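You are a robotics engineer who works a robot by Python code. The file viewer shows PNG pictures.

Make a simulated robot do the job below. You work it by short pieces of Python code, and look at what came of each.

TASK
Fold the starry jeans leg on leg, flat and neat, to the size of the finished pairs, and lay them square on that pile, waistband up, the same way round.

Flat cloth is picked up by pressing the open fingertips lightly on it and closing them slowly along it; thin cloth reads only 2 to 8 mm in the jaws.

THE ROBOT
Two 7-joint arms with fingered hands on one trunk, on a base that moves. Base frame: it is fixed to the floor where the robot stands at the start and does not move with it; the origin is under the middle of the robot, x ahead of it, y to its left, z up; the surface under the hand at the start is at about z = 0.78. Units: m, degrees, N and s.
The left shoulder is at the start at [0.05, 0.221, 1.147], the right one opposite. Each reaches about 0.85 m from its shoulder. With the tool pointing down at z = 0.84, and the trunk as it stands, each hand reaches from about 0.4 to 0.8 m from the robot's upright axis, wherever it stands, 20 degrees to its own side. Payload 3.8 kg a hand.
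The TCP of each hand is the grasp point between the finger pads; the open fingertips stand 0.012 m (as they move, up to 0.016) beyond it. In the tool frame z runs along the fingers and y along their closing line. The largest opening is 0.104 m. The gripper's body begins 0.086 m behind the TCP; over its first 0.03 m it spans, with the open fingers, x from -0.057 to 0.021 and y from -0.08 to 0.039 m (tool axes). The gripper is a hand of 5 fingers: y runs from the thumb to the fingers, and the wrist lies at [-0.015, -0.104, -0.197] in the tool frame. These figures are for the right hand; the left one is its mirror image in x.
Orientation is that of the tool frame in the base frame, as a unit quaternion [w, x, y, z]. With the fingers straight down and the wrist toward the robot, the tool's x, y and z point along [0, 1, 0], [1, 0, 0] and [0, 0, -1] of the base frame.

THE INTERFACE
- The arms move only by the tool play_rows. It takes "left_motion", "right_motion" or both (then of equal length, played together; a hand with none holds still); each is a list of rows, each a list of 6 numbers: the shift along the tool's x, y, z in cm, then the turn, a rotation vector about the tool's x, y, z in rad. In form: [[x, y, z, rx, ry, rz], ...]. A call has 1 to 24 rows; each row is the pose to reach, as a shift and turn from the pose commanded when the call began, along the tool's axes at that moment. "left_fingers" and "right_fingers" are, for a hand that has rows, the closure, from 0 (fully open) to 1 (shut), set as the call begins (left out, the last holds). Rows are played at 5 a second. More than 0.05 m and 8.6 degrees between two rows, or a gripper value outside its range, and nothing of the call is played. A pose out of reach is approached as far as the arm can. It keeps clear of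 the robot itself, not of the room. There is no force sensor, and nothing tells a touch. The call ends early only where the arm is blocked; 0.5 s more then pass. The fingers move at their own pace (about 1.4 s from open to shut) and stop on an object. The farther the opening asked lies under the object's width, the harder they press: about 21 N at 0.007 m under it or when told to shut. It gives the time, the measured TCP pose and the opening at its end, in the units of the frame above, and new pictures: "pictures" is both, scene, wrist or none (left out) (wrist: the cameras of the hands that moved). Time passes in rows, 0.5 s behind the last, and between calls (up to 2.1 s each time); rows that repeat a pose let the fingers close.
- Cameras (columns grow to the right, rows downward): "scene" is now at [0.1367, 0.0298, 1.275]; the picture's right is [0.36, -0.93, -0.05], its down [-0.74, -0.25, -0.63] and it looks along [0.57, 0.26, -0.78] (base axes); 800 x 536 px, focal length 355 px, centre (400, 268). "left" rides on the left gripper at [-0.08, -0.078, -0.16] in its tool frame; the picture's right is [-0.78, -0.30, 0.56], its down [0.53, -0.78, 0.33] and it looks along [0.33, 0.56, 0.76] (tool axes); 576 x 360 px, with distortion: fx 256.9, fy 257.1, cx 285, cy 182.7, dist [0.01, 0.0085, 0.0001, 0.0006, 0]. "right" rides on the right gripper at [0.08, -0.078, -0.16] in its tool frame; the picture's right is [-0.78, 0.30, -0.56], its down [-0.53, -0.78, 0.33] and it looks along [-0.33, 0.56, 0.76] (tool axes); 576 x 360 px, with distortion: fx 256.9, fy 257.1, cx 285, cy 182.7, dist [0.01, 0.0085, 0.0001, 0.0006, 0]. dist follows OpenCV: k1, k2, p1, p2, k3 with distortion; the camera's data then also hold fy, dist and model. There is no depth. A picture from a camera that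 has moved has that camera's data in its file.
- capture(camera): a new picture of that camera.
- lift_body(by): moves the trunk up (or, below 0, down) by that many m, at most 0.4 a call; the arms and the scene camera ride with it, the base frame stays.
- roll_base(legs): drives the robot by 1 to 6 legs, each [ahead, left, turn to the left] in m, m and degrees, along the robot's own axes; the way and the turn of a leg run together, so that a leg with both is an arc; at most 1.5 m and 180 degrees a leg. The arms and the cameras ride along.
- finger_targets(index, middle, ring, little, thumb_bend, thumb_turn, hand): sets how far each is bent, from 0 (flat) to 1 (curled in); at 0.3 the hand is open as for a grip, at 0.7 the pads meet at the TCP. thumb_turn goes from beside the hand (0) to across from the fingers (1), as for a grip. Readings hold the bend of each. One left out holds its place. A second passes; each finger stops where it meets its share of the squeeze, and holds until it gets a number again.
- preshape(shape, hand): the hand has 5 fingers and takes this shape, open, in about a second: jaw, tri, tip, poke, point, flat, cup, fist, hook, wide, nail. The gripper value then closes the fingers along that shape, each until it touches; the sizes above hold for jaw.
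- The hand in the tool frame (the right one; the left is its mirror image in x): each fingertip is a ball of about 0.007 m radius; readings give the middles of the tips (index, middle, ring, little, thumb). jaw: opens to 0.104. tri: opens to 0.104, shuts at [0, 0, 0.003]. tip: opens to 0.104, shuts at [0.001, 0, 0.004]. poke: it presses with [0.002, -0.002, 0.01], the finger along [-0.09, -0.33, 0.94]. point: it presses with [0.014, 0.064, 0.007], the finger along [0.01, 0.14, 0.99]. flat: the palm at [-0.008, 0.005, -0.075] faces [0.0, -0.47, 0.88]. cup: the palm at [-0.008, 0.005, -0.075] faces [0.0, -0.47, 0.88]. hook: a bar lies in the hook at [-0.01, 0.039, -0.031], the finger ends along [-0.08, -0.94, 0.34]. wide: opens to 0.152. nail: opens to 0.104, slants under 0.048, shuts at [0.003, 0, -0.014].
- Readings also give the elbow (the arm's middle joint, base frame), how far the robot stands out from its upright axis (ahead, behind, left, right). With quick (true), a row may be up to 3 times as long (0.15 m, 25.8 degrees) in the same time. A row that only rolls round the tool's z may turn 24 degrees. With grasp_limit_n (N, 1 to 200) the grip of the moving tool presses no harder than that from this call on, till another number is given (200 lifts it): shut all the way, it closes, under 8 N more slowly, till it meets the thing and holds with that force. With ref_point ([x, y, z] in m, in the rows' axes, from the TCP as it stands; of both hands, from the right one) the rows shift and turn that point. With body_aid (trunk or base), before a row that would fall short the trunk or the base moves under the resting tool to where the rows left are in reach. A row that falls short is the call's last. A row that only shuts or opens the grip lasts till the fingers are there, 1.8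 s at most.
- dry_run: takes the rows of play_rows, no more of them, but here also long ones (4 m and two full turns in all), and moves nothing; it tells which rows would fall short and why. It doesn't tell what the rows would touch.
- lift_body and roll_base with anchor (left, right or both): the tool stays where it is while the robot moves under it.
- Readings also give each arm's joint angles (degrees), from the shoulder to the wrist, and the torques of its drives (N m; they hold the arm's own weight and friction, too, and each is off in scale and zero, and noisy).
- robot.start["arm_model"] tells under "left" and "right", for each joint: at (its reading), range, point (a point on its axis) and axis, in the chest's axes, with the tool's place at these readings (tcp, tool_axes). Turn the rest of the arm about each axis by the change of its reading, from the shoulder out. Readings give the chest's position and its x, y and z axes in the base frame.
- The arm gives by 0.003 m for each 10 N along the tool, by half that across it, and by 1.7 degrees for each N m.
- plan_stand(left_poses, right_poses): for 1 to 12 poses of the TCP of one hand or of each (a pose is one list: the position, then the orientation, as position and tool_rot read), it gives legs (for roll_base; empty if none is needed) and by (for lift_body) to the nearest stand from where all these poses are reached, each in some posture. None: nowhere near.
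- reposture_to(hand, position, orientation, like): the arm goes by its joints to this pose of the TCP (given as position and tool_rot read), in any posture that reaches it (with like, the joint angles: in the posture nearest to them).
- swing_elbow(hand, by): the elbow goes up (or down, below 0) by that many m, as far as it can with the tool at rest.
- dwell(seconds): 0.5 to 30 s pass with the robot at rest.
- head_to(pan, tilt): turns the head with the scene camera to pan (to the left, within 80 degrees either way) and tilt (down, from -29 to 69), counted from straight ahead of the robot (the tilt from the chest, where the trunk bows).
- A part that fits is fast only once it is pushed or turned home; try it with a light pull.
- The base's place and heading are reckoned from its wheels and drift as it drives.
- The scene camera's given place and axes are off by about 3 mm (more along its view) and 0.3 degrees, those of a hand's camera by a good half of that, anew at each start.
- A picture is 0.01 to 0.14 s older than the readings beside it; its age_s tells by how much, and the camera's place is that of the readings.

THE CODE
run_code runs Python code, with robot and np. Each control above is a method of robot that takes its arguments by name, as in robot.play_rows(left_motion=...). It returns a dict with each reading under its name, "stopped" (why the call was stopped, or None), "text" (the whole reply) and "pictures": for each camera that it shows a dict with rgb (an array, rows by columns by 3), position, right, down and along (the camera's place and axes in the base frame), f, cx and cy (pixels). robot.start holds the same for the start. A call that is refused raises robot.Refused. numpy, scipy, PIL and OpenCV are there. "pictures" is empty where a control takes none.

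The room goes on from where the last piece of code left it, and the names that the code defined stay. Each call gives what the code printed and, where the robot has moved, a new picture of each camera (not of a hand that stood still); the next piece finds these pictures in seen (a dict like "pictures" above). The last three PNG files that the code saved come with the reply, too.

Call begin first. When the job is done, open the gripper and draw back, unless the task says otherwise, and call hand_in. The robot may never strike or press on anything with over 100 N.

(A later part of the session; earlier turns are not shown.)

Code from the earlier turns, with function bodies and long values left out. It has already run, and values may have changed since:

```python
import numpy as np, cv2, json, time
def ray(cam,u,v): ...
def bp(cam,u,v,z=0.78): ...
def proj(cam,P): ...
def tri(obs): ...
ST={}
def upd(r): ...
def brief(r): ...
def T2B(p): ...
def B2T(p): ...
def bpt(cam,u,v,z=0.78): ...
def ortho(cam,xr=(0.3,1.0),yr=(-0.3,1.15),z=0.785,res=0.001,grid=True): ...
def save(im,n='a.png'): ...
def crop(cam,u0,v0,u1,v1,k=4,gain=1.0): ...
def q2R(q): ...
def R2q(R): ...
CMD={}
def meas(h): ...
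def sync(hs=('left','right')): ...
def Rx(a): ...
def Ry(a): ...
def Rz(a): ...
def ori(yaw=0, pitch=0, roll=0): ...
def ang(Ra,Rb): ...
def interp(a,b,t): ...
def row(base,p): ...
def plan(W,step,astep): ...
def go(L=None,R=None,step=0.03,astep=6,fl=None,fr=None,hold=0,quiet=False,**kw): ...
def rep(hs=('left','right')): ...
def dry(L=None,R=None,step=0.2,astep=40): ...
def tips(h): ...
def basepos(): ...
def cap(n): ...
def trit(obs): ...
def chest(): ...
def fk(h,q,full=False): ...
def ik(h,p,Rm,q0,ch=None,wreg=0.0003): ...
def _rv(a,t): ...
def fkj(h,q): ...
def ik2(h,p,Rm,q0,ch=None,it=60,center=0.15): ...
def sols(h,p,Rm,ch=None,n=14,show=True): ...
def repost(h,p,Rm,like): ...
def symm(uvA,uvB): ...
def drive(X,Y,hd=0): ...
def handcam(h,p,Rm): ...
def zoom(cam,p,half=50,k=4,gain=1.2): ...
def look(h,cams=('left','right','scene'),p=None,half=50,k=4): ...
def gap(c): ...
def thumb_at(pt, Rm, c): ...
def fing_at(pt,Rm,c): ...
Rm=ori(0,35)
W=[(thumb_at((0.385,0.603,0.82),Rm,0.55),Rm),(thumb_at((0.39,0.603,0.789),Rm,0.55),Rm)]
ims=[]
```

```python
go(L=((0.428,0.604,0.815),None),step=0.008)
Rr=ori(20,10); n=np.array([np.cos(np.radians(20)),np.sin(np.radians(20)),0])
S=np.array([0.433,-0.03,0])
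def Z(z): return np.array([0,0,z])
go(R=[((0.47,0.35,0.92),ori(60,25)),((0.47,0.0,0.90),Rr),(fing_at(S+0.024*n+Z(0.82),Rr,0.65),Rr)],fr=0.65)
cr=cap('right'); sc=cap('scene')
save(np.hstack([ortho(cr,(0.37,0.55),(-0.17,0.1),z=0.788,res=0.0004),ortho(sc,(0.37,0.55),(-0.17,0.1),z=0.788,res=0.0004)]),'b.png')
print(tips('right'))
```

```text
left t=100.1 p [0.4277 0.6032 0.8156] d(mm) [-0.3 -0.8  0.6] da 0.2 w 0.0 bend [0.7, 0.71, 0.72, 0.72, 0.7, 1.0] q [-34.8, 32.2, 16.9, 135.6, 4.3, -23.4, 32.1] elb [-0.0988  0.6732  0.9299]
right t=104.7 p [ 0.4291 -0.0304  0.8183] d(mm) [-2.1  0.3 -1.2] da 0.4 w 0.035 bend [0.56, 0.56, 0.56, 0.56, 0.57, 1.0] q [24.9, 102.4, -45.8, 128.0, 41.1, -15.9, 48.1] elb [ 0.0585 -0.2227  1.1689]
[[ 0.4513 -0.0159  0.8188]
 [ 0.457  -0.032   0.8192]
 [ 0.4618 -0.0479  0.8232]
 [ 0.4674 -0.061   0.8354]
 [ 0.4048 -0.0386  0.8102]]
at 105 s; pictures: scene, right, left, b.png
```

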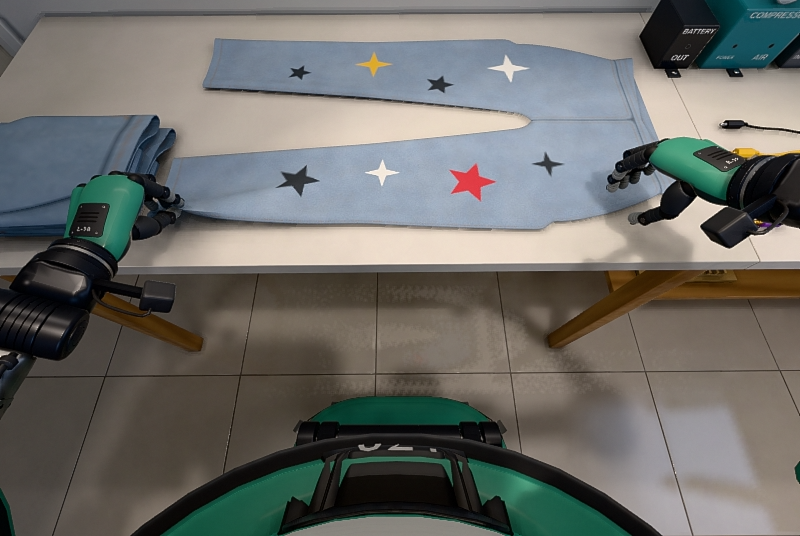

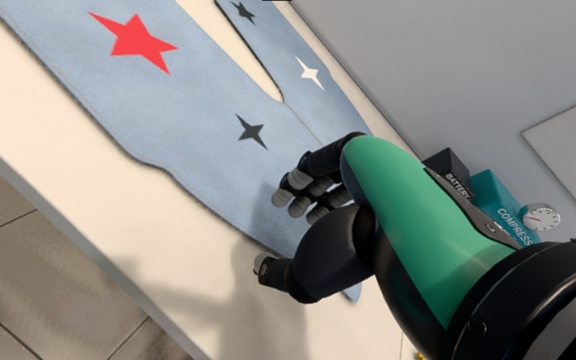

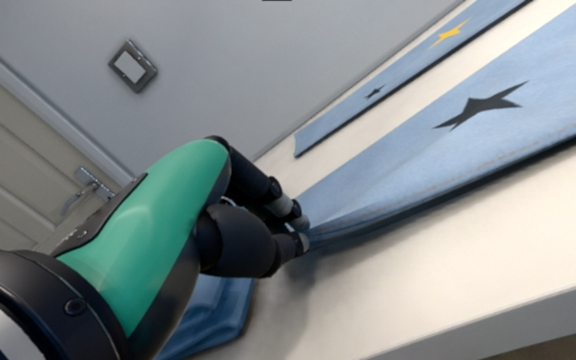

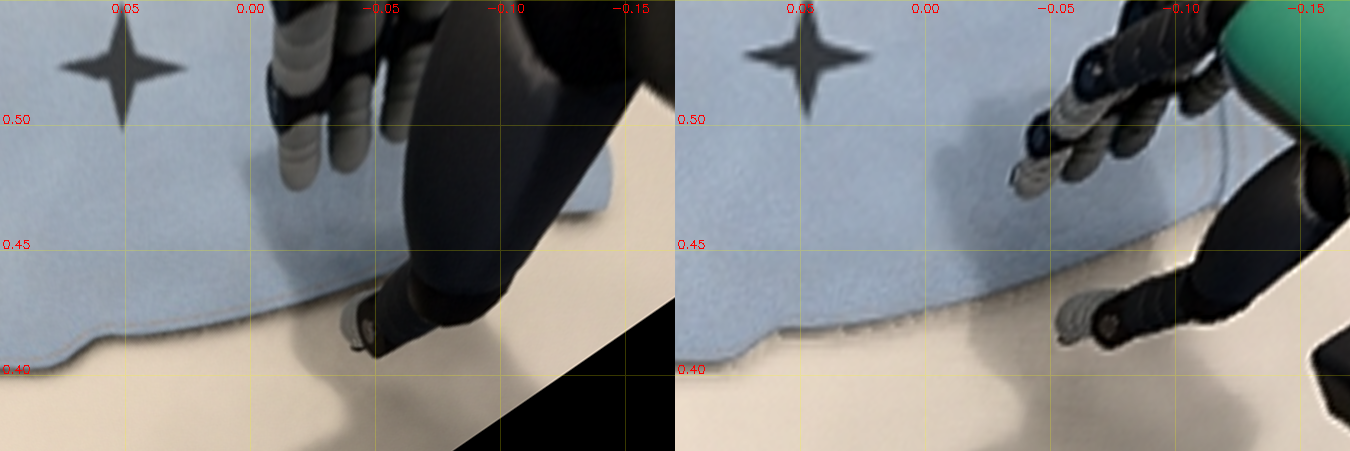

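```python
Rr=ori(20,4); F=S+0.024*n+Z(0.7905)
go(R=(fing_at(F,Rr,0.65),Rr),step=0.006,hold=1); print(tips('right')[[0,1,4]])
ims=[look('right',('right','scene'),half=60)]
Rr2=ori(20,6)
go(R=(fing_at(F,Rr2,0.76),Rr2),fr=0.76,step=0.003,hold=2,grasp_limit_n=6); print(tips('right')[[0,1,4]])
ims.append(look('right',('right','scene'),half=60))
save(np.vstack(ims))
```

```text
right t=106.1 p [ 0.4286 -0.0308  0.7941] d(mm) [-2.6 -0.2  1.4] da 0.3 w 0.0354 bend [0.56, 0.56, 0.56, 0.56, 0.57, 1.0] q [17.6, 96.1, -36.8, 124.5, 54.8, -24.8, 32.6] elb [ 0.0682 -0.2255  1.1394]
[[ 0.4508 -0.0164  0.7917]
 [ 0.4565 -0.0325  0.7921]
 [ 0.4037 -0.0392  0.7889]]
right t=107.4 p [ 0.4362 -0.028   0.7945] d(mm) [-0.2  0.8  2.1] da 0.2 w 0.0243 bend [0.61, 0.6, 0.61, 0.61, 0.61, 1.0] q [18.1, 95.7, -38.1, 124.3, 50.1, -22.6, 36.3] elb [ 0.0697 -0.2277  1.134 ]
[[ 0.4525 -0.0159  0.7928]
 [ 0.4592 -0.0317  0.7927]
 [ 0.4209 -0.0331  0.7907]]
at 107 s; pictures: scene, right, a.png
```

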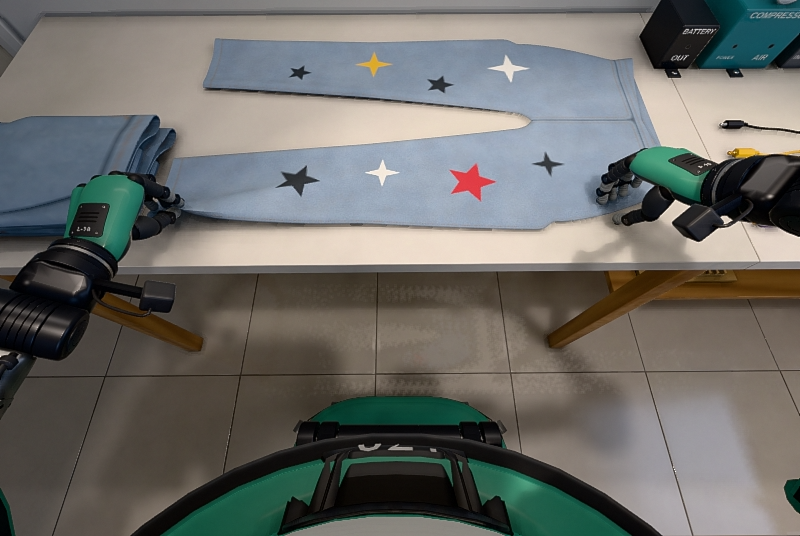

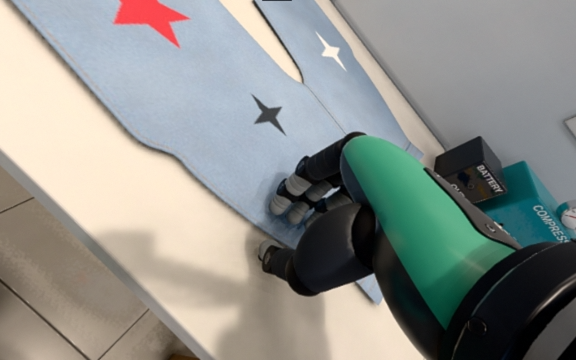

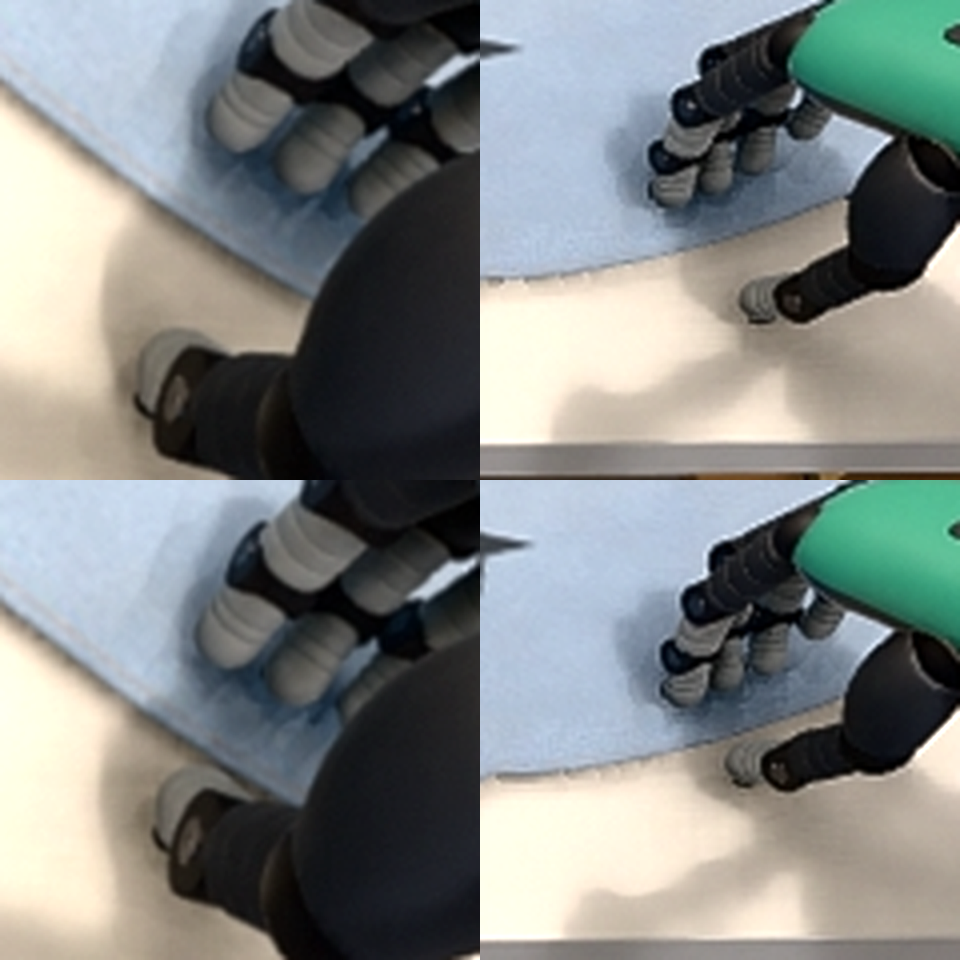

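```python
ims=[]
Rr2=ori(20,10)
go(R=(fing_at(F,Rr2,0.87),Rr2),fr=0.87,step=0.003,hold=2); print(tips('right')[[0,1,4]])
ims.append(look('right',('right','scene'),half=45,k=5))
Rr2=ori(20,14)
go(R=(fing_at(F+Z(0.0005),Rr2,0.97),Rr2),fr=1,step=0.003,hold=4,grasp_limit_n=8); print(tips('right')[[0,1,4]])
ims.append(look('right',('right','scene'),half=45,k=5))
p=CMD['right'][0]
go(R=(p+Z(0.025),None),step=0.006,hold=1); ims.append(look('right',('right','scene'),half=45,k=5))
save(np.vstack(ims))
```

```text
right t=108.7 p [ 0.4399 -0.0262  0.7921] d(mm) [-1.6  0.8  0.2] da 0.2 w 0.012 bend [0.69, 0.66, 0.69, 0.69, 0.65, 1.0] q [19.8, 95.9, -42.1, 124.2, 38.5, -18.1, 46.4] elb [ 0.068  -0.2225  1.1359]
[[ 0.4482 -0.0168  0.7916]
 [ 0.456  -0.032   0.7914]
 [ 0.433  -0.0278  0.7898]]
right t=110.2 p [ 0.4437 -0.0257  0.7923] d(mm) [-2.2 -0.4 -0.3] da 0.1 w 0.0094 bend [0.7, 0.69, 0.7, 0.7, 0.67, 1.0] q [24.6, 95.9, -48.8, 124.3, 21.9, -14.8, 61.3] elb [ 0.0644 -0.2247  1.1351]
[[ 0.4498 -0.0169  0.792 ]
 [ 0.4562 -0.0321  0.7915]
 [ 0.4415 -0.0272  0.7921]]
right t=111.9 p [ 0.4442 -0.0255  0.8177] d(mm) [-1.8 -0.3  0.1] da 0.1 w 0.0 bend [0.7, 0.71, 0.71, 0.71, 0.7, 1.0] q [23.8, 99.9, -45.2, 126.7, 28.7, -14.7, 58.3] elb [ 0.0606 -0.2242  1.1565]
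at 112 s; pictures: scene, right, a.png
```

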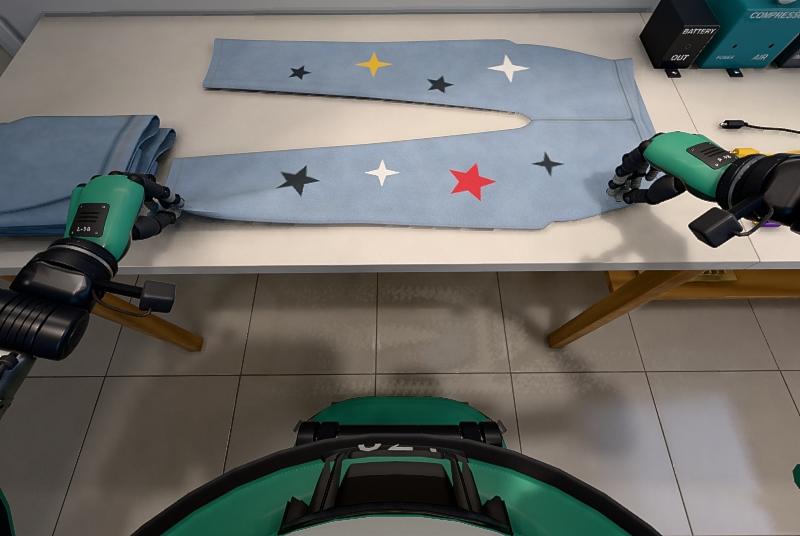

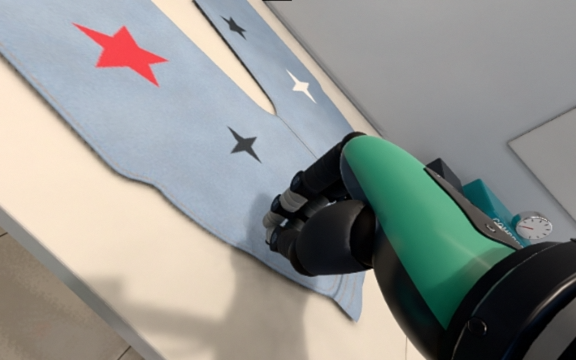

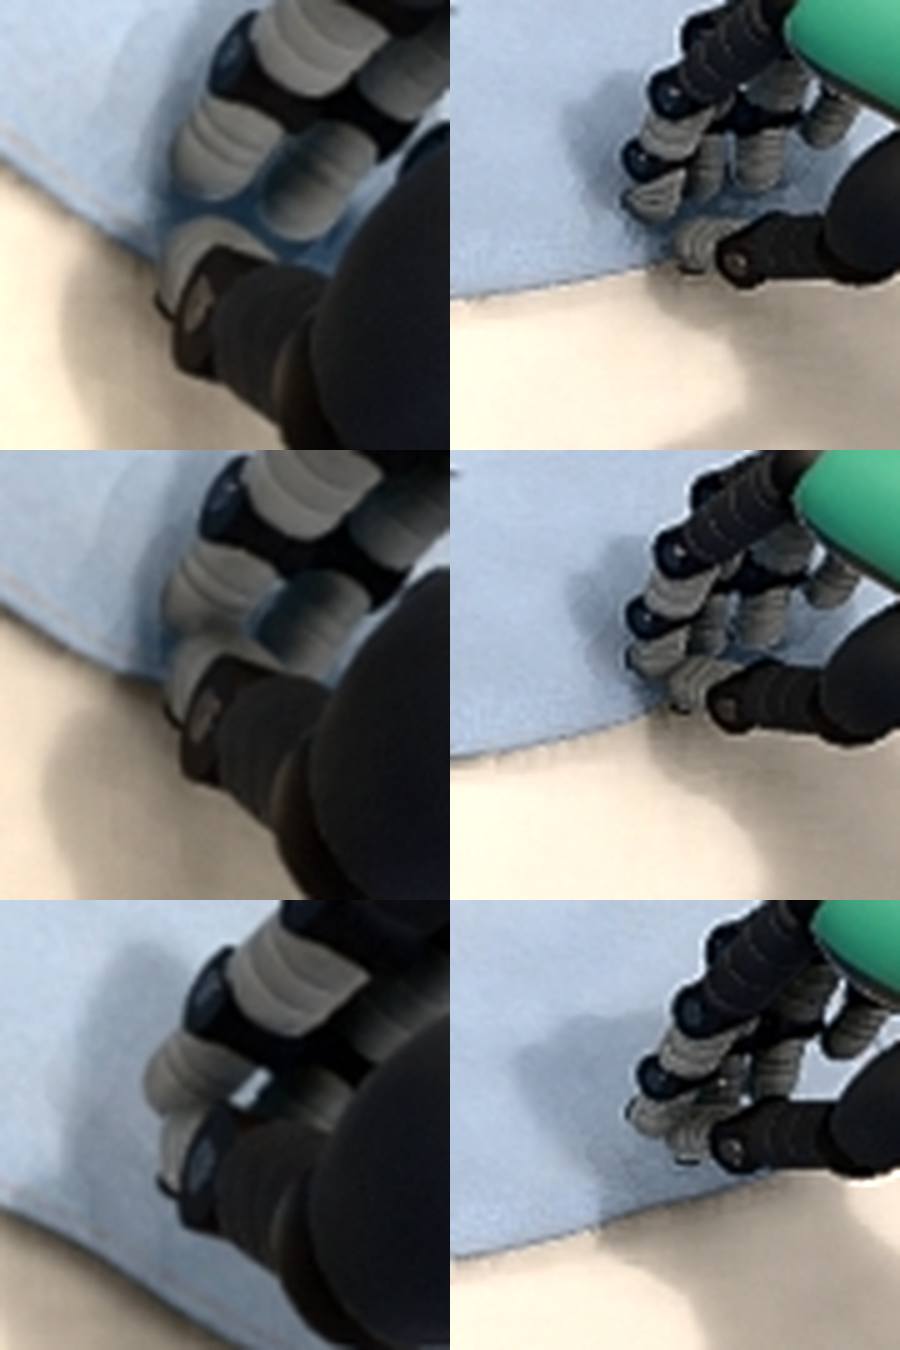

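```python
Rr=ori(10,38); c=0.35
W=[((0.45,-0.02,0.87),ori(15,25)),(thumb_at((0.385,0.40,0.84),Rr,c),Rr),(thumb_at((0.385,0.40,0.790),Rr,c),Rr),(thumb_at((0.435,0.40,0.790),Rr,c),Rr),(thumb_at((0.432,0.08,0.790),Rr,c),Rr),(thumb_at((0.455,-0.03,0.790),ori(20,38),c),ori(20,38))]
print(dry(R=W))
for w in W: 
    q,e,m,el=ik2('right',w[0],w[1],[0,30,-20,130,10,-25,30]); print(np.round(q),'%.3f %.0f'%(e,m),el)
```

```text
right hand would fall short: row 2, 3 (row 2: joint 4 at its end (1 is at the shoulder); short by 0.024 m and 1.0 degrees; another posture of the arm reaches the last pose; with body_aid the robot looks for a place from which the rows are in reach)
right fingertips at the last pose, as now bent (base frame): [[0.47, 0.124, 0.817], [0.479, 0.11, 0.818], [0.488, 0.095, 0.82], [0.492, 0.08, 0.831], [0.467, 0.115, 0.813]]
[-21.  42.  25. 134.  51. -45.  -1.] 0.000 10 [-0.0334 -0.1367  0.9283]
[ 12.   1. -62. 118. -54. -67.  50.] 0.000 24 [0.0768 0.0858 0.8309]
[ 10.   4. -61. 112. -58. -61.  58.] 0.000 27 [0.0641 0.0745 0.8295]
[ 18.   3. -59. 106. -51. -60.  58.] 0.000 26 [0.1071 0.0769 0.8348]
[-18.  34.  -5. 133.  -7. -27.  35.] 0.000 11 [-0.0388 -0.0925  0.8928]
[-27.  62.  10. 119.  25.  -2.  31.] 0.000 25 [-0.0054 -0.1939  0.9996]
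at 112 s; pictures: scene
```

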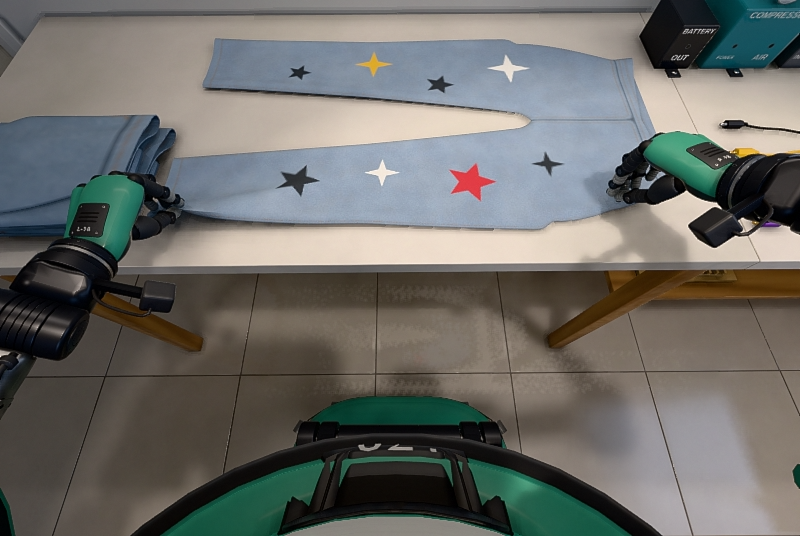

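```python
go(R=((0.50,-0.02,0.88),ori(15,20)),fr=0.35)
r=upd(robot.roll_base(legs=[[-0.07,0,0]],anchor='left')); print(r['stopped']); rep(); sync(); print(basepos())
r=upd(robot.swing_elbow(hand='right',by=-0.2)); rep(['right']); sync(['right'])
print(dry(R=W[1:]))
```

```text
right t=113.0 p [ 0.4987 -0.0207  0.8791] d(mm) [-1.3 -0.7 -0.9] da 0.3 w 0.0658 bend [0.44, 0.44, 0.44, 0.45, 0.46, 0.99] q [26.1, 95.6, -36.0, 125.5, 35.8, -21.9, 55.7] elb [ 0.0662 -0.2272  1.139 ]
None
left t=115.1 p [0.4297 0.6019 0.8142] d(mm) [ 1.7 -2.1 -0.8] da 0.4 w 0.0 bend [0.7, 0.71, 0.72, 0.72, 0.7, 1.0] q [-16.7, 36.6, 8.1, 125.6, 6.1, -28.8, 32.1] elb [-0.0919  0.6894  0.8979]
right t=115.1 p [ 0.4292 -0.0201  0.8792] d(mm) [-70.8  -0.1  -0.8] da 0.4 w 0.0662 bend [0.44, 0.44, 0.44, 0.45, 0.46, 0.99] q [26.2, 95.5, -36.1, 125.5, 35.5, -21.9, 56.0] elb [ 0.0004 -0.227   1.1377]
(array([-0.0712,  0.2881]), np.float64(-0.09999999999999787))
right t=117.7 p [ 0.4287 -0.0201  0.8796] d(mm) [-0.5 -0.1  0.4] da 0.0 w 0.0662 bend [0.44, 0.44, 0.44, 0.45, 0.46, 0.99] q [33.2, 94.8, -42.7, 125.5, 36.7, -22.4, 54.0] elb [-0.0026 -0.2239  1.1355]
every row is in reach
right fingertips at the last pose, as now bent (base frame): [[0.495, 0.141, 0.839], [0.505, 0.127, 0.839], [0.513, 0.113, 0.842], [0.516, 0.097, 0.852], [0.446, 0.098, 0.789]]
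at 118 s; pictures: scene, right, left
```

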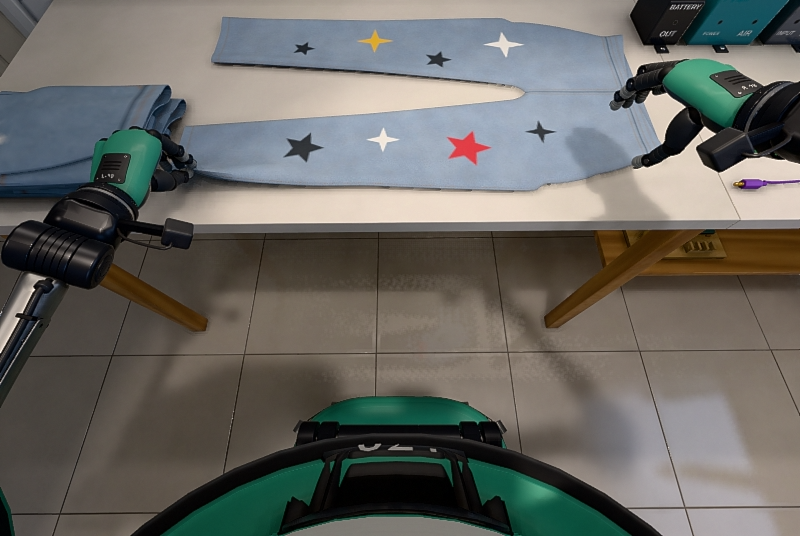

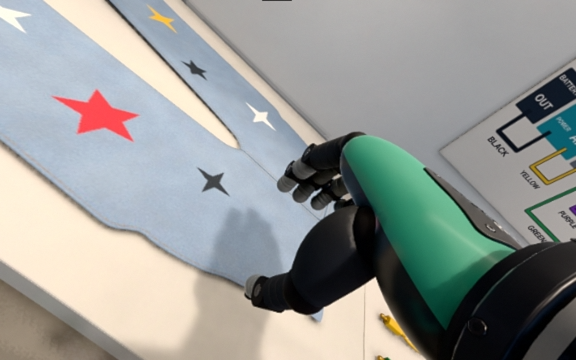

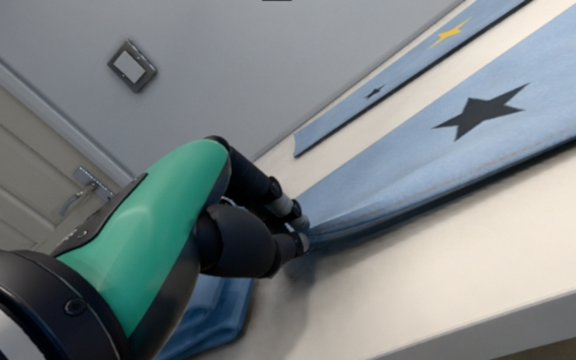

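```python
robot.head_to(pan=0,tilt=45)
go(L=((0.445,0.600,0.875),None),step=0.01)
go(R=(thumb_at((0.385,0.38,0.84),Rr,c),Rr))
go(R=(thumb_at((0.385,0.38,0.792),Rr,c),Rr),step=0.01,hold=1)
sc=cap('scene'); cr=cap('right'); cl=cap('left')
print(trit([(sc,*proj(sc,T2B((0.41,0.38,0.8)))[0]),(cr,*proj(cr,T2B((0.41,0.38,0.8)))[0])]))
```

```text
left t=120.7 p [0.445  0.5989 0.8756] d(mm) [-0.  -1.1  0.6] da 0.1 w 0.0 bend [0.7, 0.71, 0.72, 0.72, 0.7, 1.0] q [-11.5, 42.4, 10.1, 130.3, 12.7, -38.5, 33.0] elb [-0.061   0.7099  0.9143]
right t=124.1 p [0.4173 0.385  0.8667] d(mm) [ 2.  -0.4 -0.2] da 0.3 w 0.0662 bend [0.44, 0.44, 0.44, 0.45, 0.46, 0.99] q [39.2, 12.8, -68.8, 113.1, -33.6, -75.0, 64.6] elb [0.1351 0.0284 0.8726]
right t=125.8 p [0.4172 0.3856 0.8185] d(mm) [ 1.9  0.3 -0.4] da 0.2 w 0.0662 bend [0.44, 0.44, 0.44, 0.45, 0.46, 0.99] q [36.9, 14.0, -71.3, 107.7, -38.2, -70.4, 71.0] elb [0.124  0.0218 0.8668]
(array([0.4101, 0.38  , 0.8   ]), array([0., 0.]))
at 126 s; pictures: scene, right, left
```

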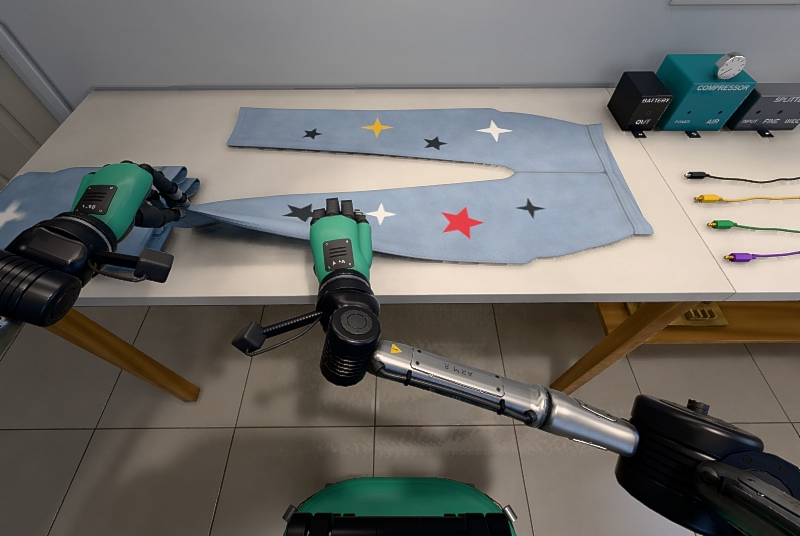

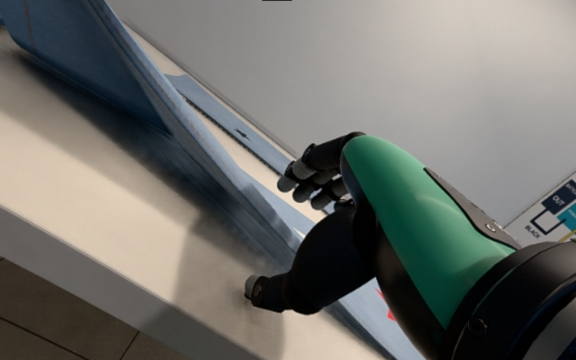

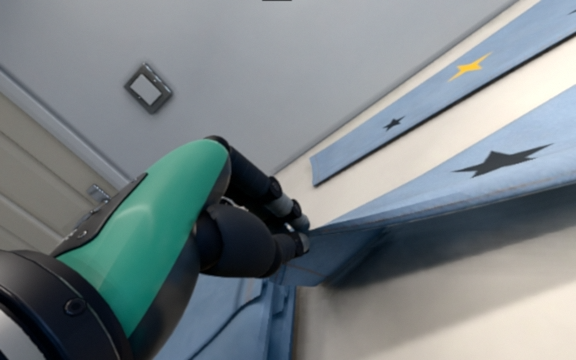

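```python
go(R=(thumb_at((0.438,0.38,0.791),Rr,c),Rr),step=0.01,hold=1)
ims=[look('right',('right','scene'),half=70,k=3)]
go(R=(thumb_at((0.436,0.24,0.791),Rr,c),Rr),step=0.012,hold=1); ims.append(look('right',('right','scene'),half=70,k=3))
save(np.vstack(ims)); print(tips('right')[4])
```

```text
right t=127.5 p [0.4703 0.3846 0.8168] d(mm) [ 2.  -0.8 -1.1] da 0.2 w 0.0662 bend [0.44, 0.44, 0.44, 0.45, 0.46, 0.99] q [41.4, 12.0, -68.1, 99.3, -34.0, -64.5, 71.2] elb [0.1445 0.0342 0.88  ]
right t=130.3 p [0.4655 0.2449 0.8171] d(mm) [-0.8 -0.5 -0.8] da 0.2 w 0.0662 bend [0.44, 0.44, 0.44, 0.45, 0.46, 0.99] q [37.2, 37.8, -62.5, 116.2, -27.7, -56.7, 74.8] elb [ 0.1074 -0.0923  0.9095]
[0.4343 0.2387 0.7891]
at 130 s; pictures: scene, right, a.png
```

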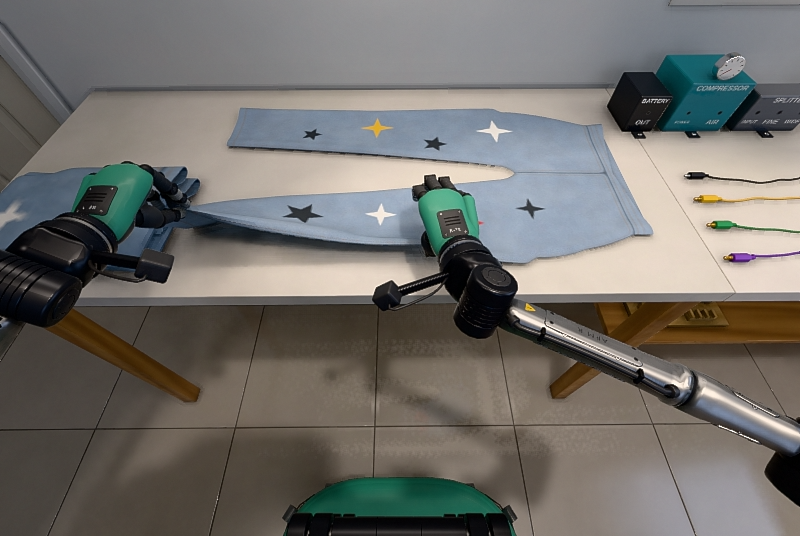

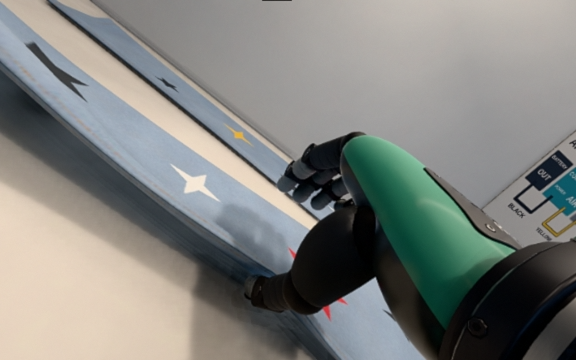

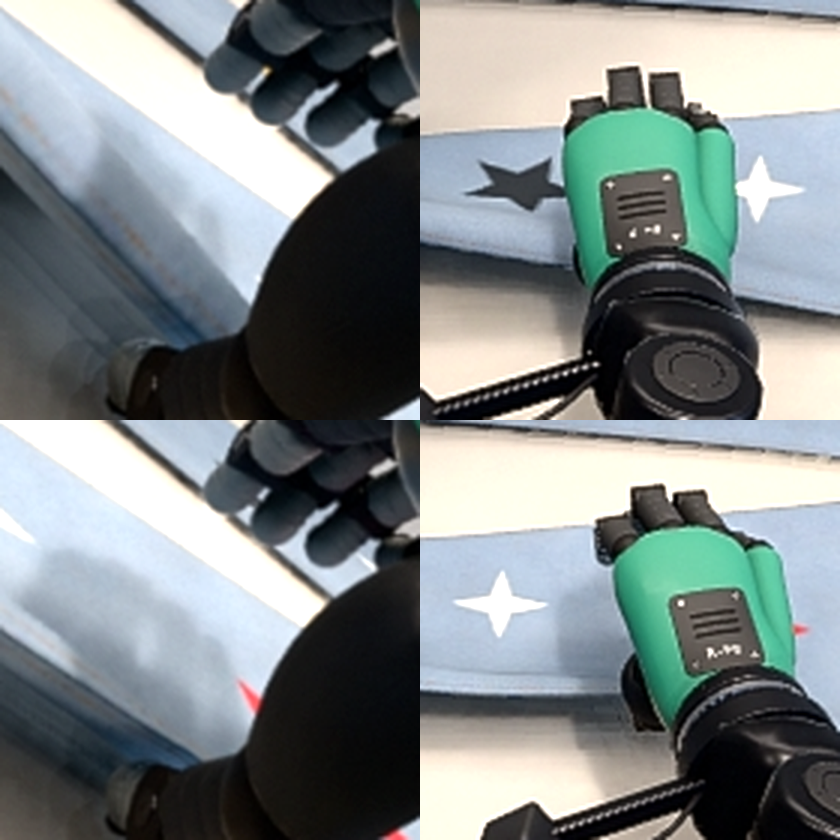

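```python
go(R=(thumb_at((0.436,0.09,0.791),Rr,c),Rr),step=0.012,hold=1)
ims=[look('right',('right','scene'),half=70,k=3)]
Rr=ori(18,38)
go(R=[(thumb_at((0.444,0.03,0.791),ori(14,38),c),ori(14,38)),(thumb_at((0.458,-0.02,0.791),Rr,c),Rr)],step=0.01,hold=1); ims.append(look('right',('right','scene'),half=70,k=3))
save(np.vstack(ims)); print(tips('right')[4])
```

```text
right t=133.3 p [0.4659 0.0947 0.8169] d(mm) [-0.4 -0.7 -1. ] da 0.3 w 0.0662 bend [0.44, 0.44, 0.44, 0.45, 0.46, 0.99] q [29.0, 64.1, -52.0, 121.1, -26.4, -39.3, 88.6] elb [ 0.047  -0.1829  0.9885]
right t=135.9 p [ 0.4885 -0.0098  0.8173] d(mm) [ 1.2  0.7 -0.6] da 0.3 w 0.0662 bend [0.44, 0.44, 0.44, 0.45, 0.46, 0.99] q [18.1, 74.3, -35.7, 108.4, -46.3, -10.6, 114.7] elb [ 0.0144 -0.2089  1.0307]
[ 0.4583 -0.0202  0.7894]
at 136 s; pictures: scene, right, a.png
```

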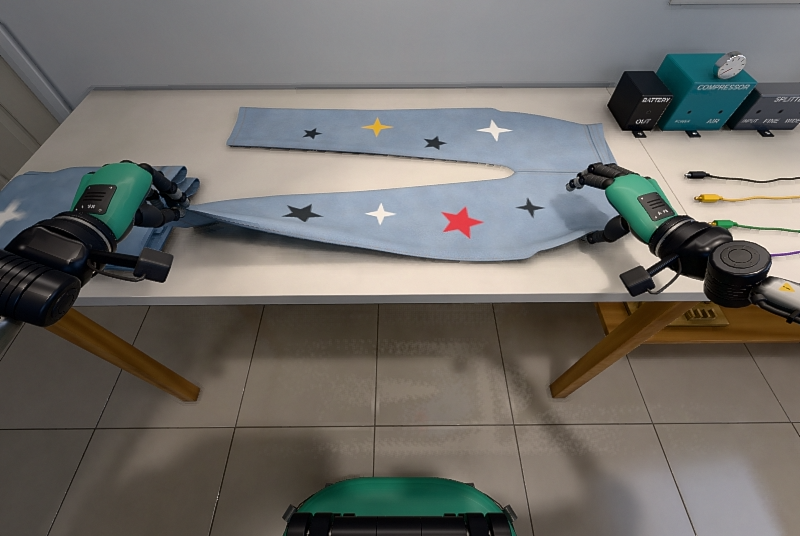

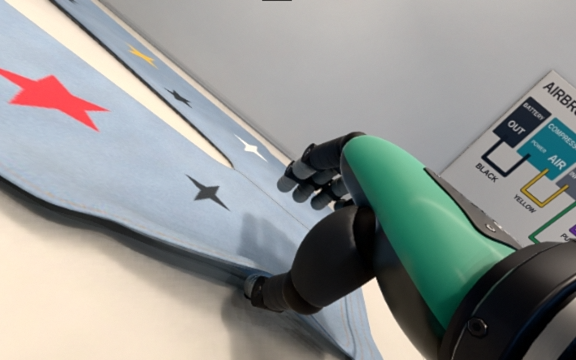

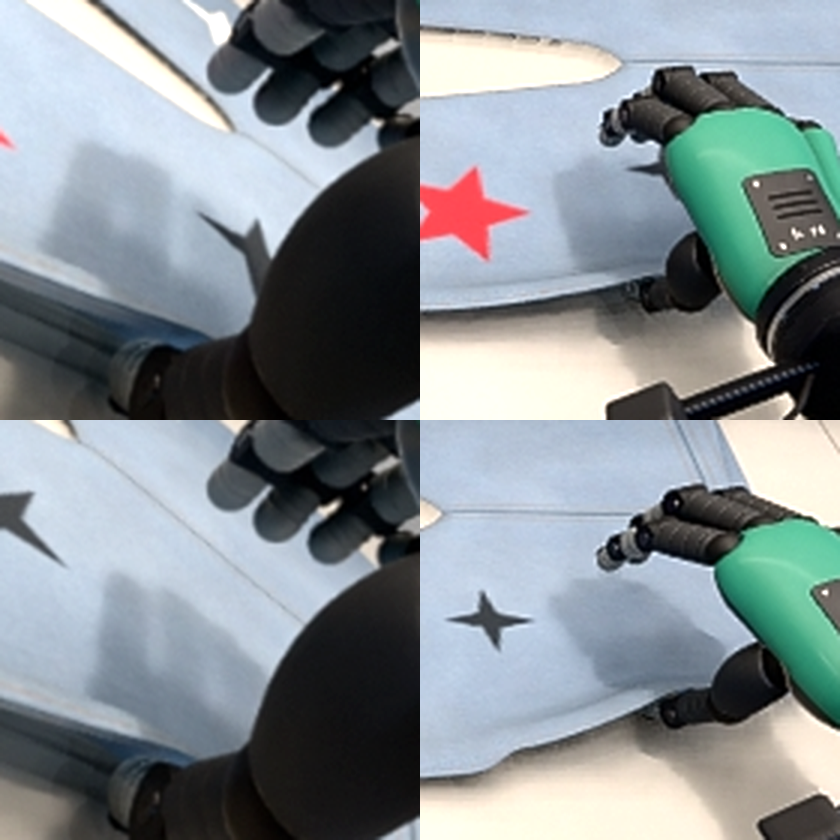

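```python
T=np.array([0.467,-0.035,0.791]); Rr=ori(18,36)
go(R=(thumb_at(T,Rr,c),Rr),step=0.008)
for cc in (0.5,0.65,0.8,0.9):
    go(R=(thumb_at(T,Rr,cc),Rr),fr=cc,step=0.004,hold=0,grasp_limit_n=6,quiet=True); print(tips('right')[4])
ims=[look('right',('right','scene'),half=50,k=4)]
go(R=(thumb_at(T+Z(0.001),Rr,0.97),Rr),fr=1,step=0.004,hold=4,grasp_limit_n=9)
go(R=(CMD['right'][0]+Z(0.03),None),step=0.008,hold=1)
ims.append(look('right',('right','scene'),half=50,k=4)); save(np.vstack(ims))
```

```text
right t=136.9 p [ 0.4974 -0.0242  0.8164] d(mm) [ 0.3  1.  -0.5] da 0.3 w 0.0662 bend [0.44, 0.44, 0.44, 0.45, 0.46, 0.99] q [23.8, 75.1, -40.0, 105.5, -41.5, -7.9, 112.0] elb [ 0.0248 -0.2094  1.0357]
[ 0.4684 -0.0329  0.7906]
[ 0.4674 -0.0343  0.7903]
[ 0.4666 -0.0358  0.7896]
[ 0.4675 -0.0356  0.7887]
right t=141.7 p [ 0.4744 -0.0328  0.7993] d(mm) [ 1.3  0.2 -0.2] da 0.2 w 0.0 bend [0.67, 0.71, 0.72, 0.72, 0.7, 1.0] q [6.9, 74.0, -25.6, 106.9, -59.6, -7.6, 126.4] elb [ 0.0011 -0.2084  1.0247]
right t=142.9 p [ 0.4733 -0.0324  0.8278] d(mm) [ 0.3  0.6 -1.7] da 0.2 w 0.0 bend [0.67, 0.7, 0.72, 0.72, 0.7, 1.0] q [9.4, 80.5, -27.7, 110.7, -52.3, -9.6, 125.1] elb [ 0.0046 -0.2177  1.0572]
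at 143 s; pictures: scene, right, a.png
```

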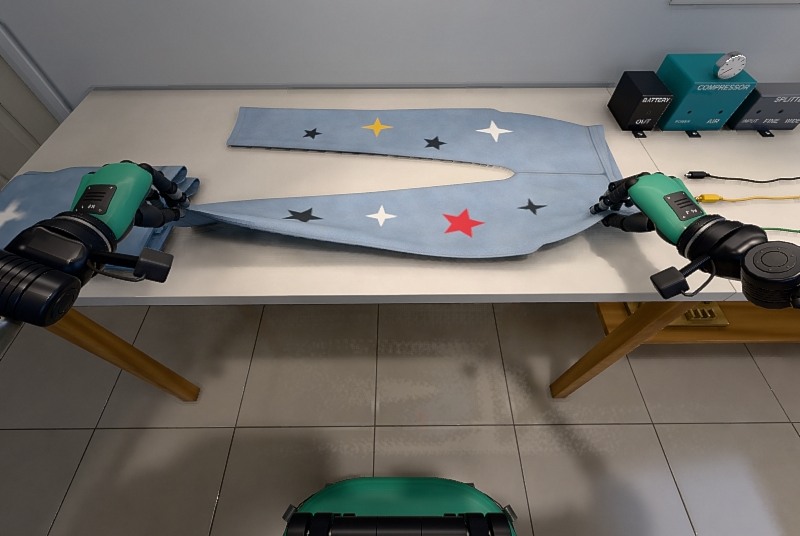

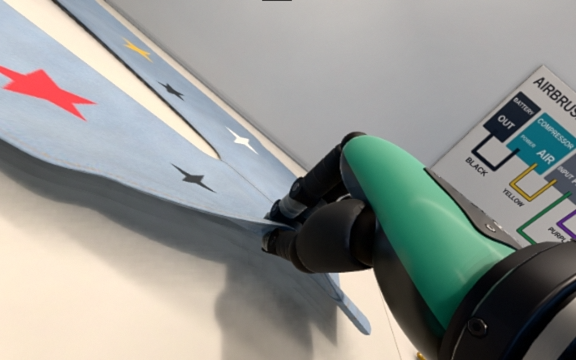

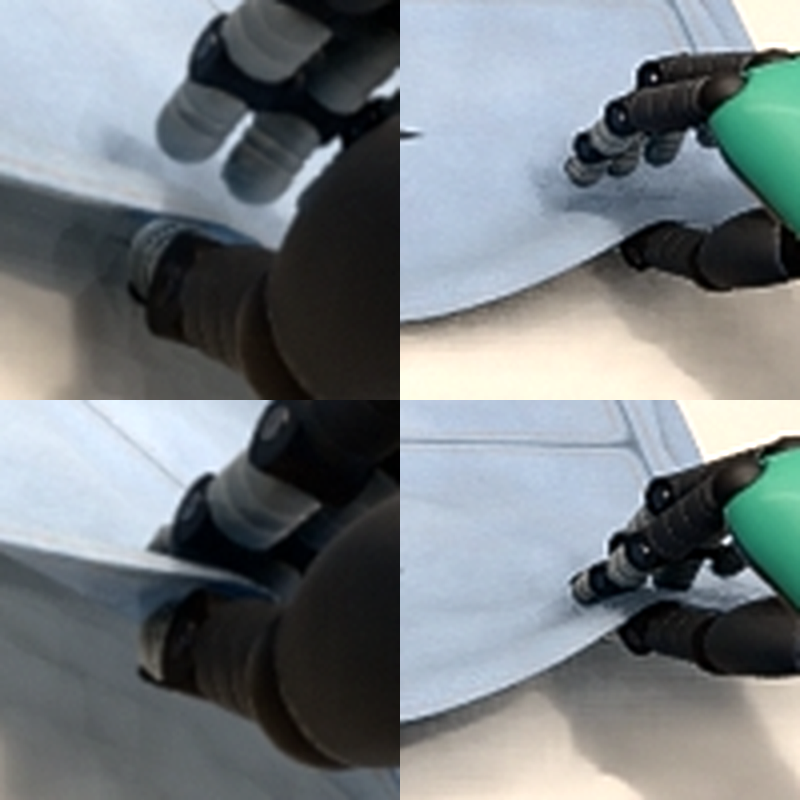

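```python
LEN=0.637; YR=-0.033
def pair(l,r):
    dy=np.sqrt(LEN**2-(l[0]-r[0])**2-(l[1]-r[1])**2)
    return np.array([l[0],YR+dy,l[1]]),np.array([r[0],YR,r[1]])
Ls=[];Rs=[]
for l,r_,pl,yr in [((0.46,0.89),(0.492,0.862),30,15),((0.50,0.922),(0.518,0.892),22,10),((0.565,0.945),(0.571,0.924),12,5),((0.60,0.95),(0.603,0.931),8,2)]:
    a,b=pair(l,r_); Ls.append((a,ori(0,pl))); Rs.append((b,ori(yr,pl)))
print(dry(L=Ls,R=Rs))
go(L=Ls[:2],R=Rs[:2],step=0.01,astep=3)
```

```text
every row is in reach
left fingertips at the last pose, as now bent (base frame): [[0.414, 0.742, 0.948], [0.408, 0.759, 0.948], [0.4, 0.774, 0.951], [0.396, 0.788, 0.964], [0.401, 0.745, 0.947]]
right fingertips at the last pose, as now bent (base frame): [[0.593, 0.143, 0.927], [0.596, 0.127, 0.927], [0.597, 0.11, 0.931], [0.601, 0.095, 0.943], [0.581, 0.133, 0.926]]
left t=145.5 p [0.4997 0.6027 0.9233] d(mm) [-0.3 -0.3  1.3] da 0.3 w 0.0 bend [0.7, 0.71, 0.72, 0.72, 0.7, 1.0] q [19.7, 54.1, -4.7, 119.6, 32.3, -60.2, 31.3] elb [0.0456 0.743  0.9558]
right t=145.5 p [ 0.5183 -0.0335  0.8922] d(mm) [ 0.3 -0.5  0.2] da 0.3 w 0.0 bend [0.67, 0.7, 0.72, 0.72, 0.7, 1.0] q [64.0, 78.6, -65.2, 109.6, 44.5, -29.6, 42.3] elb [ 0.0547 -0.2121  1.0842]
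at 146 s; pictures: scene, right, left
```

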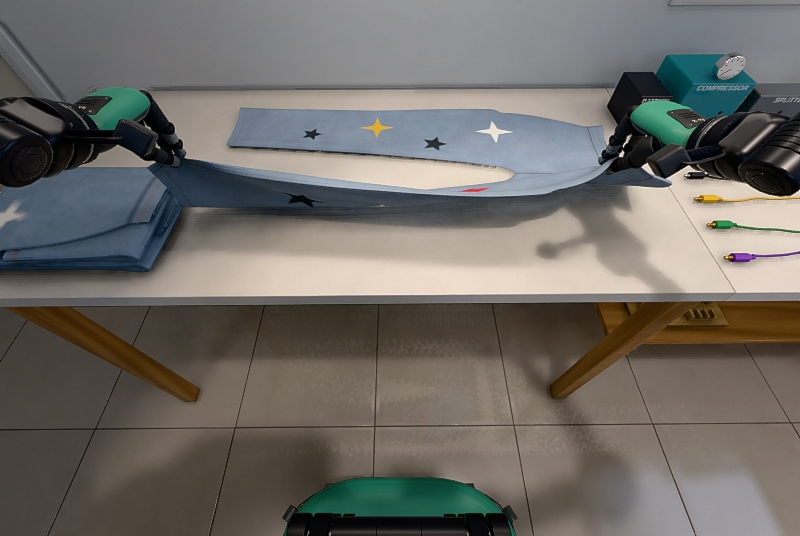

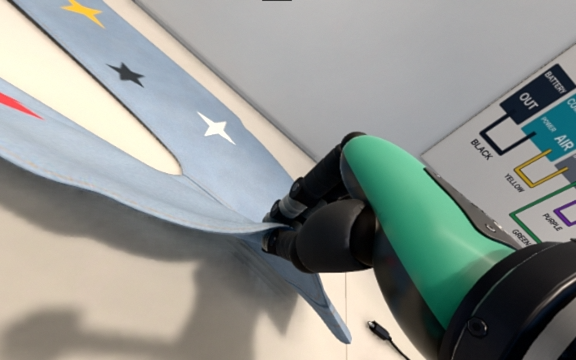

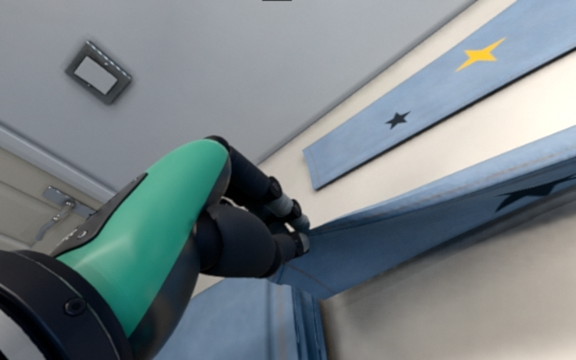

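```python
go(L=Ls[2:],R=Rs[2:],step=0.01,astep=3)
save(cap('scene')['rgb'],'a.png')
r=upd(robot.roll_base(legs=[[0.18,0,0]],anchor='both')); print(r['stopped']); rep(); sync(); print(basepos())
```

```text
left t=149.3 p [0.6002 0.604  0.951 ] d(mm) [0.2 0.3 1. ] da 0.4 w 0.0 bend [0.7, 0.71, 0.72, 0.72, 0.7, 1.0] q [58.2, 39.7, -23.2, 85.7, 38.9, -75.2, 15.7] elb [0.1795 0.6821 0.9921]
right t=149.3 p [ 0.6036 -0.0327  0.9303] d(mm) [ 0.6  0.3 -0.7] da 0.6 w 0.0 bend [0.67, 0.7, 0.72, 0.72, 0.7, 1.0] q [80.8, 55.2, -65.2, 82.4, 60.0, -55.7, 25.9] elb [ 0.1626 -0.1579  1.074 ]
None
left t=154.1 p [0.599  0.604  0.9514] d(mm) [-1.   0.3  1.4] da 0.2 w 0.0 bend [0.7, 0.71, 0.72, 0.72, 0.7, 1.0] q [15.9, 61.0, 6.7, 128.7, 49.7, -79.3, 31.2] elb [0.2138 0.7657 0.9881]
right t=154.1 p [ 0.6037 -0.0319  0.9307] d(mm) [ 0.7  1.1 -0.3] da 0.5 w 0.0 bend [0.67, 0.7, 0.72, 0.72, 0.7, 1.0] q [70.0, 89.3, -62.2, 126.5, 58.6, -52.9, 45.0] elb [ 0.1934 -0.222   1.121 ]
(array([0.1064, 0.2888]), np.float64(-0.29999999999999893))
at 154 s; pictures: scene, right, left, a.png
```

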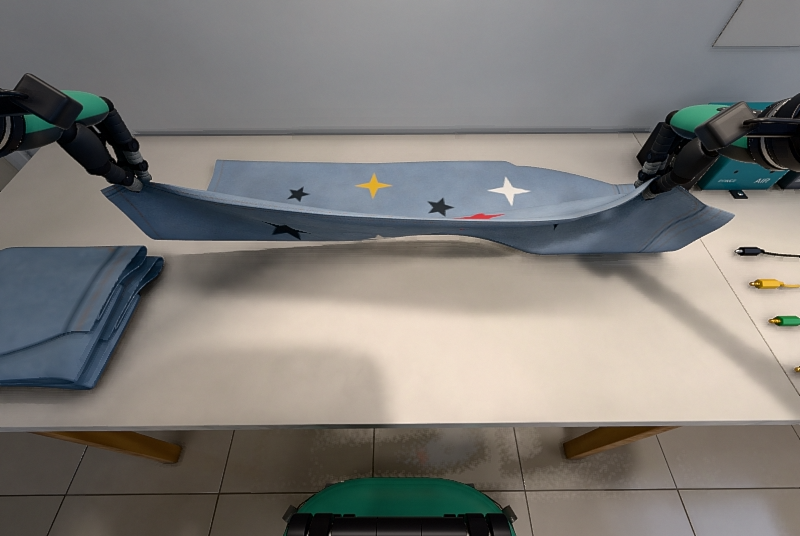

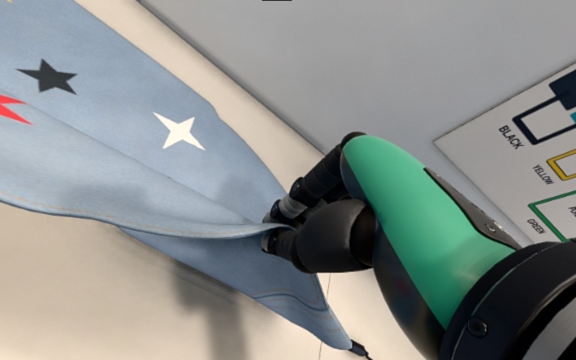

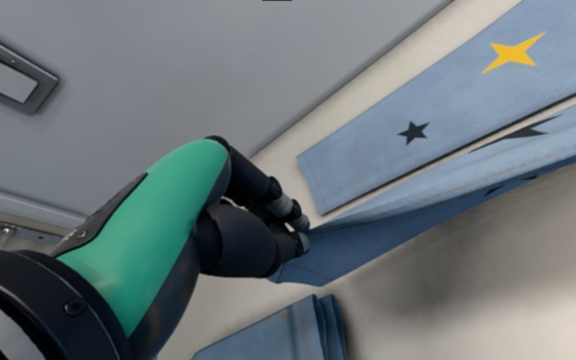

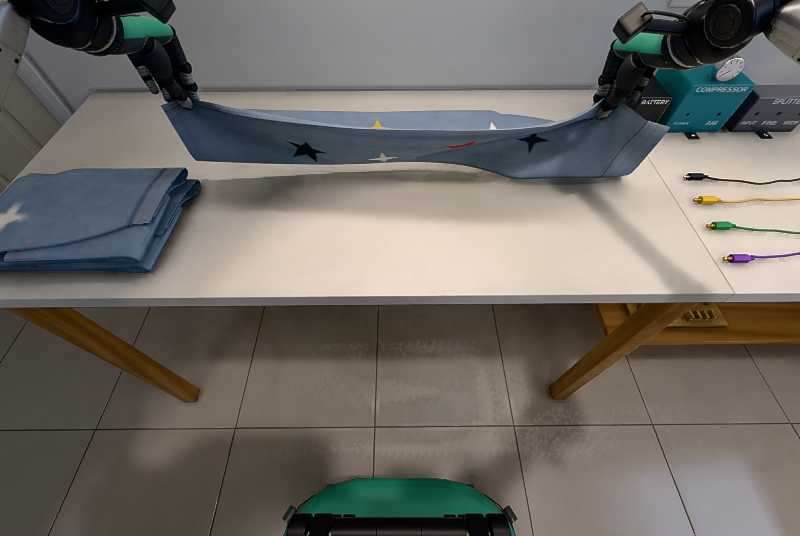

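```python
c6=seen['scene']; save(ortho(c6,(0.6,0.95),(-0.25,0.75),z=0.788),'a.png')
LEN=0.641
Ls=[];Rs=[]
for l,r_,pl,yr in [((0.64,0.945),(0.635,0.932),0,0),((0.69,0.92),(0.685,0.915),-10,-3),((0.725,0.895),(0.715,0.893),-15,-5),((0.775,0.868),(0.748,0.862),-12,-8),((0.81,0.83),(0.768,0.83),-8,-10),((0.82,0.808),(0.772,0.81),-5,-10)]:
    a,b=pair(l,r_); Ls.append((a,ori(0,pl))); Rs.append((b,ori(yr,pl)))
print(dry(L=Ls,R=Rs))
go(L=Ls[:2],R=Rs[:2],step=0.01,astep=3)
```

```text
every row is in reach
left fingertips at the last pose, as now bent (base frame): [[0.624, 0.805, 0.804], [0.618, 0.822, 0.804], [0.611, 0.838, 0.807], [0.61, 0.852, 0.82], [0.611, 0.809, 0.805]]
right fingertips at the last pose, as now bent (base frame): [[0.754, 0.189, 0.805], [0.754, 0.173, 0.805], [0.752, 0.156, 0.81], [0.757, 0.141, 0.822], [0.741, 0.182, 0.807]]
left t=157.3 p [0.6906 0.6076 0.9207] d(mm) [ 0.6 -0.3  0.7] da 0.2 w 0.0 bend [0.7, 0.71, 0.72, 0.72, 0.7, 1.0] q [55.1, 46.0, -24.2, 92.9, 48.8, -92.3, 19.0] elb [0.335  0.7109 0.9915]
right t=157.3 p [ 0.684  -0.0332  0.9159] d(mm) [-1.  -0.2  0.9] da 0.3 w 0.0 bend [0.67, 0.7, 0.72, 0.72, 0.7, 1.0] q [77.9, 60.8, -61.1, 93.8, 65.8, -77.3, 32.6] elb [ 0.3199 -0.1744  1.0739]
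at 157 s; pictures: scene, right, left, a.png
```

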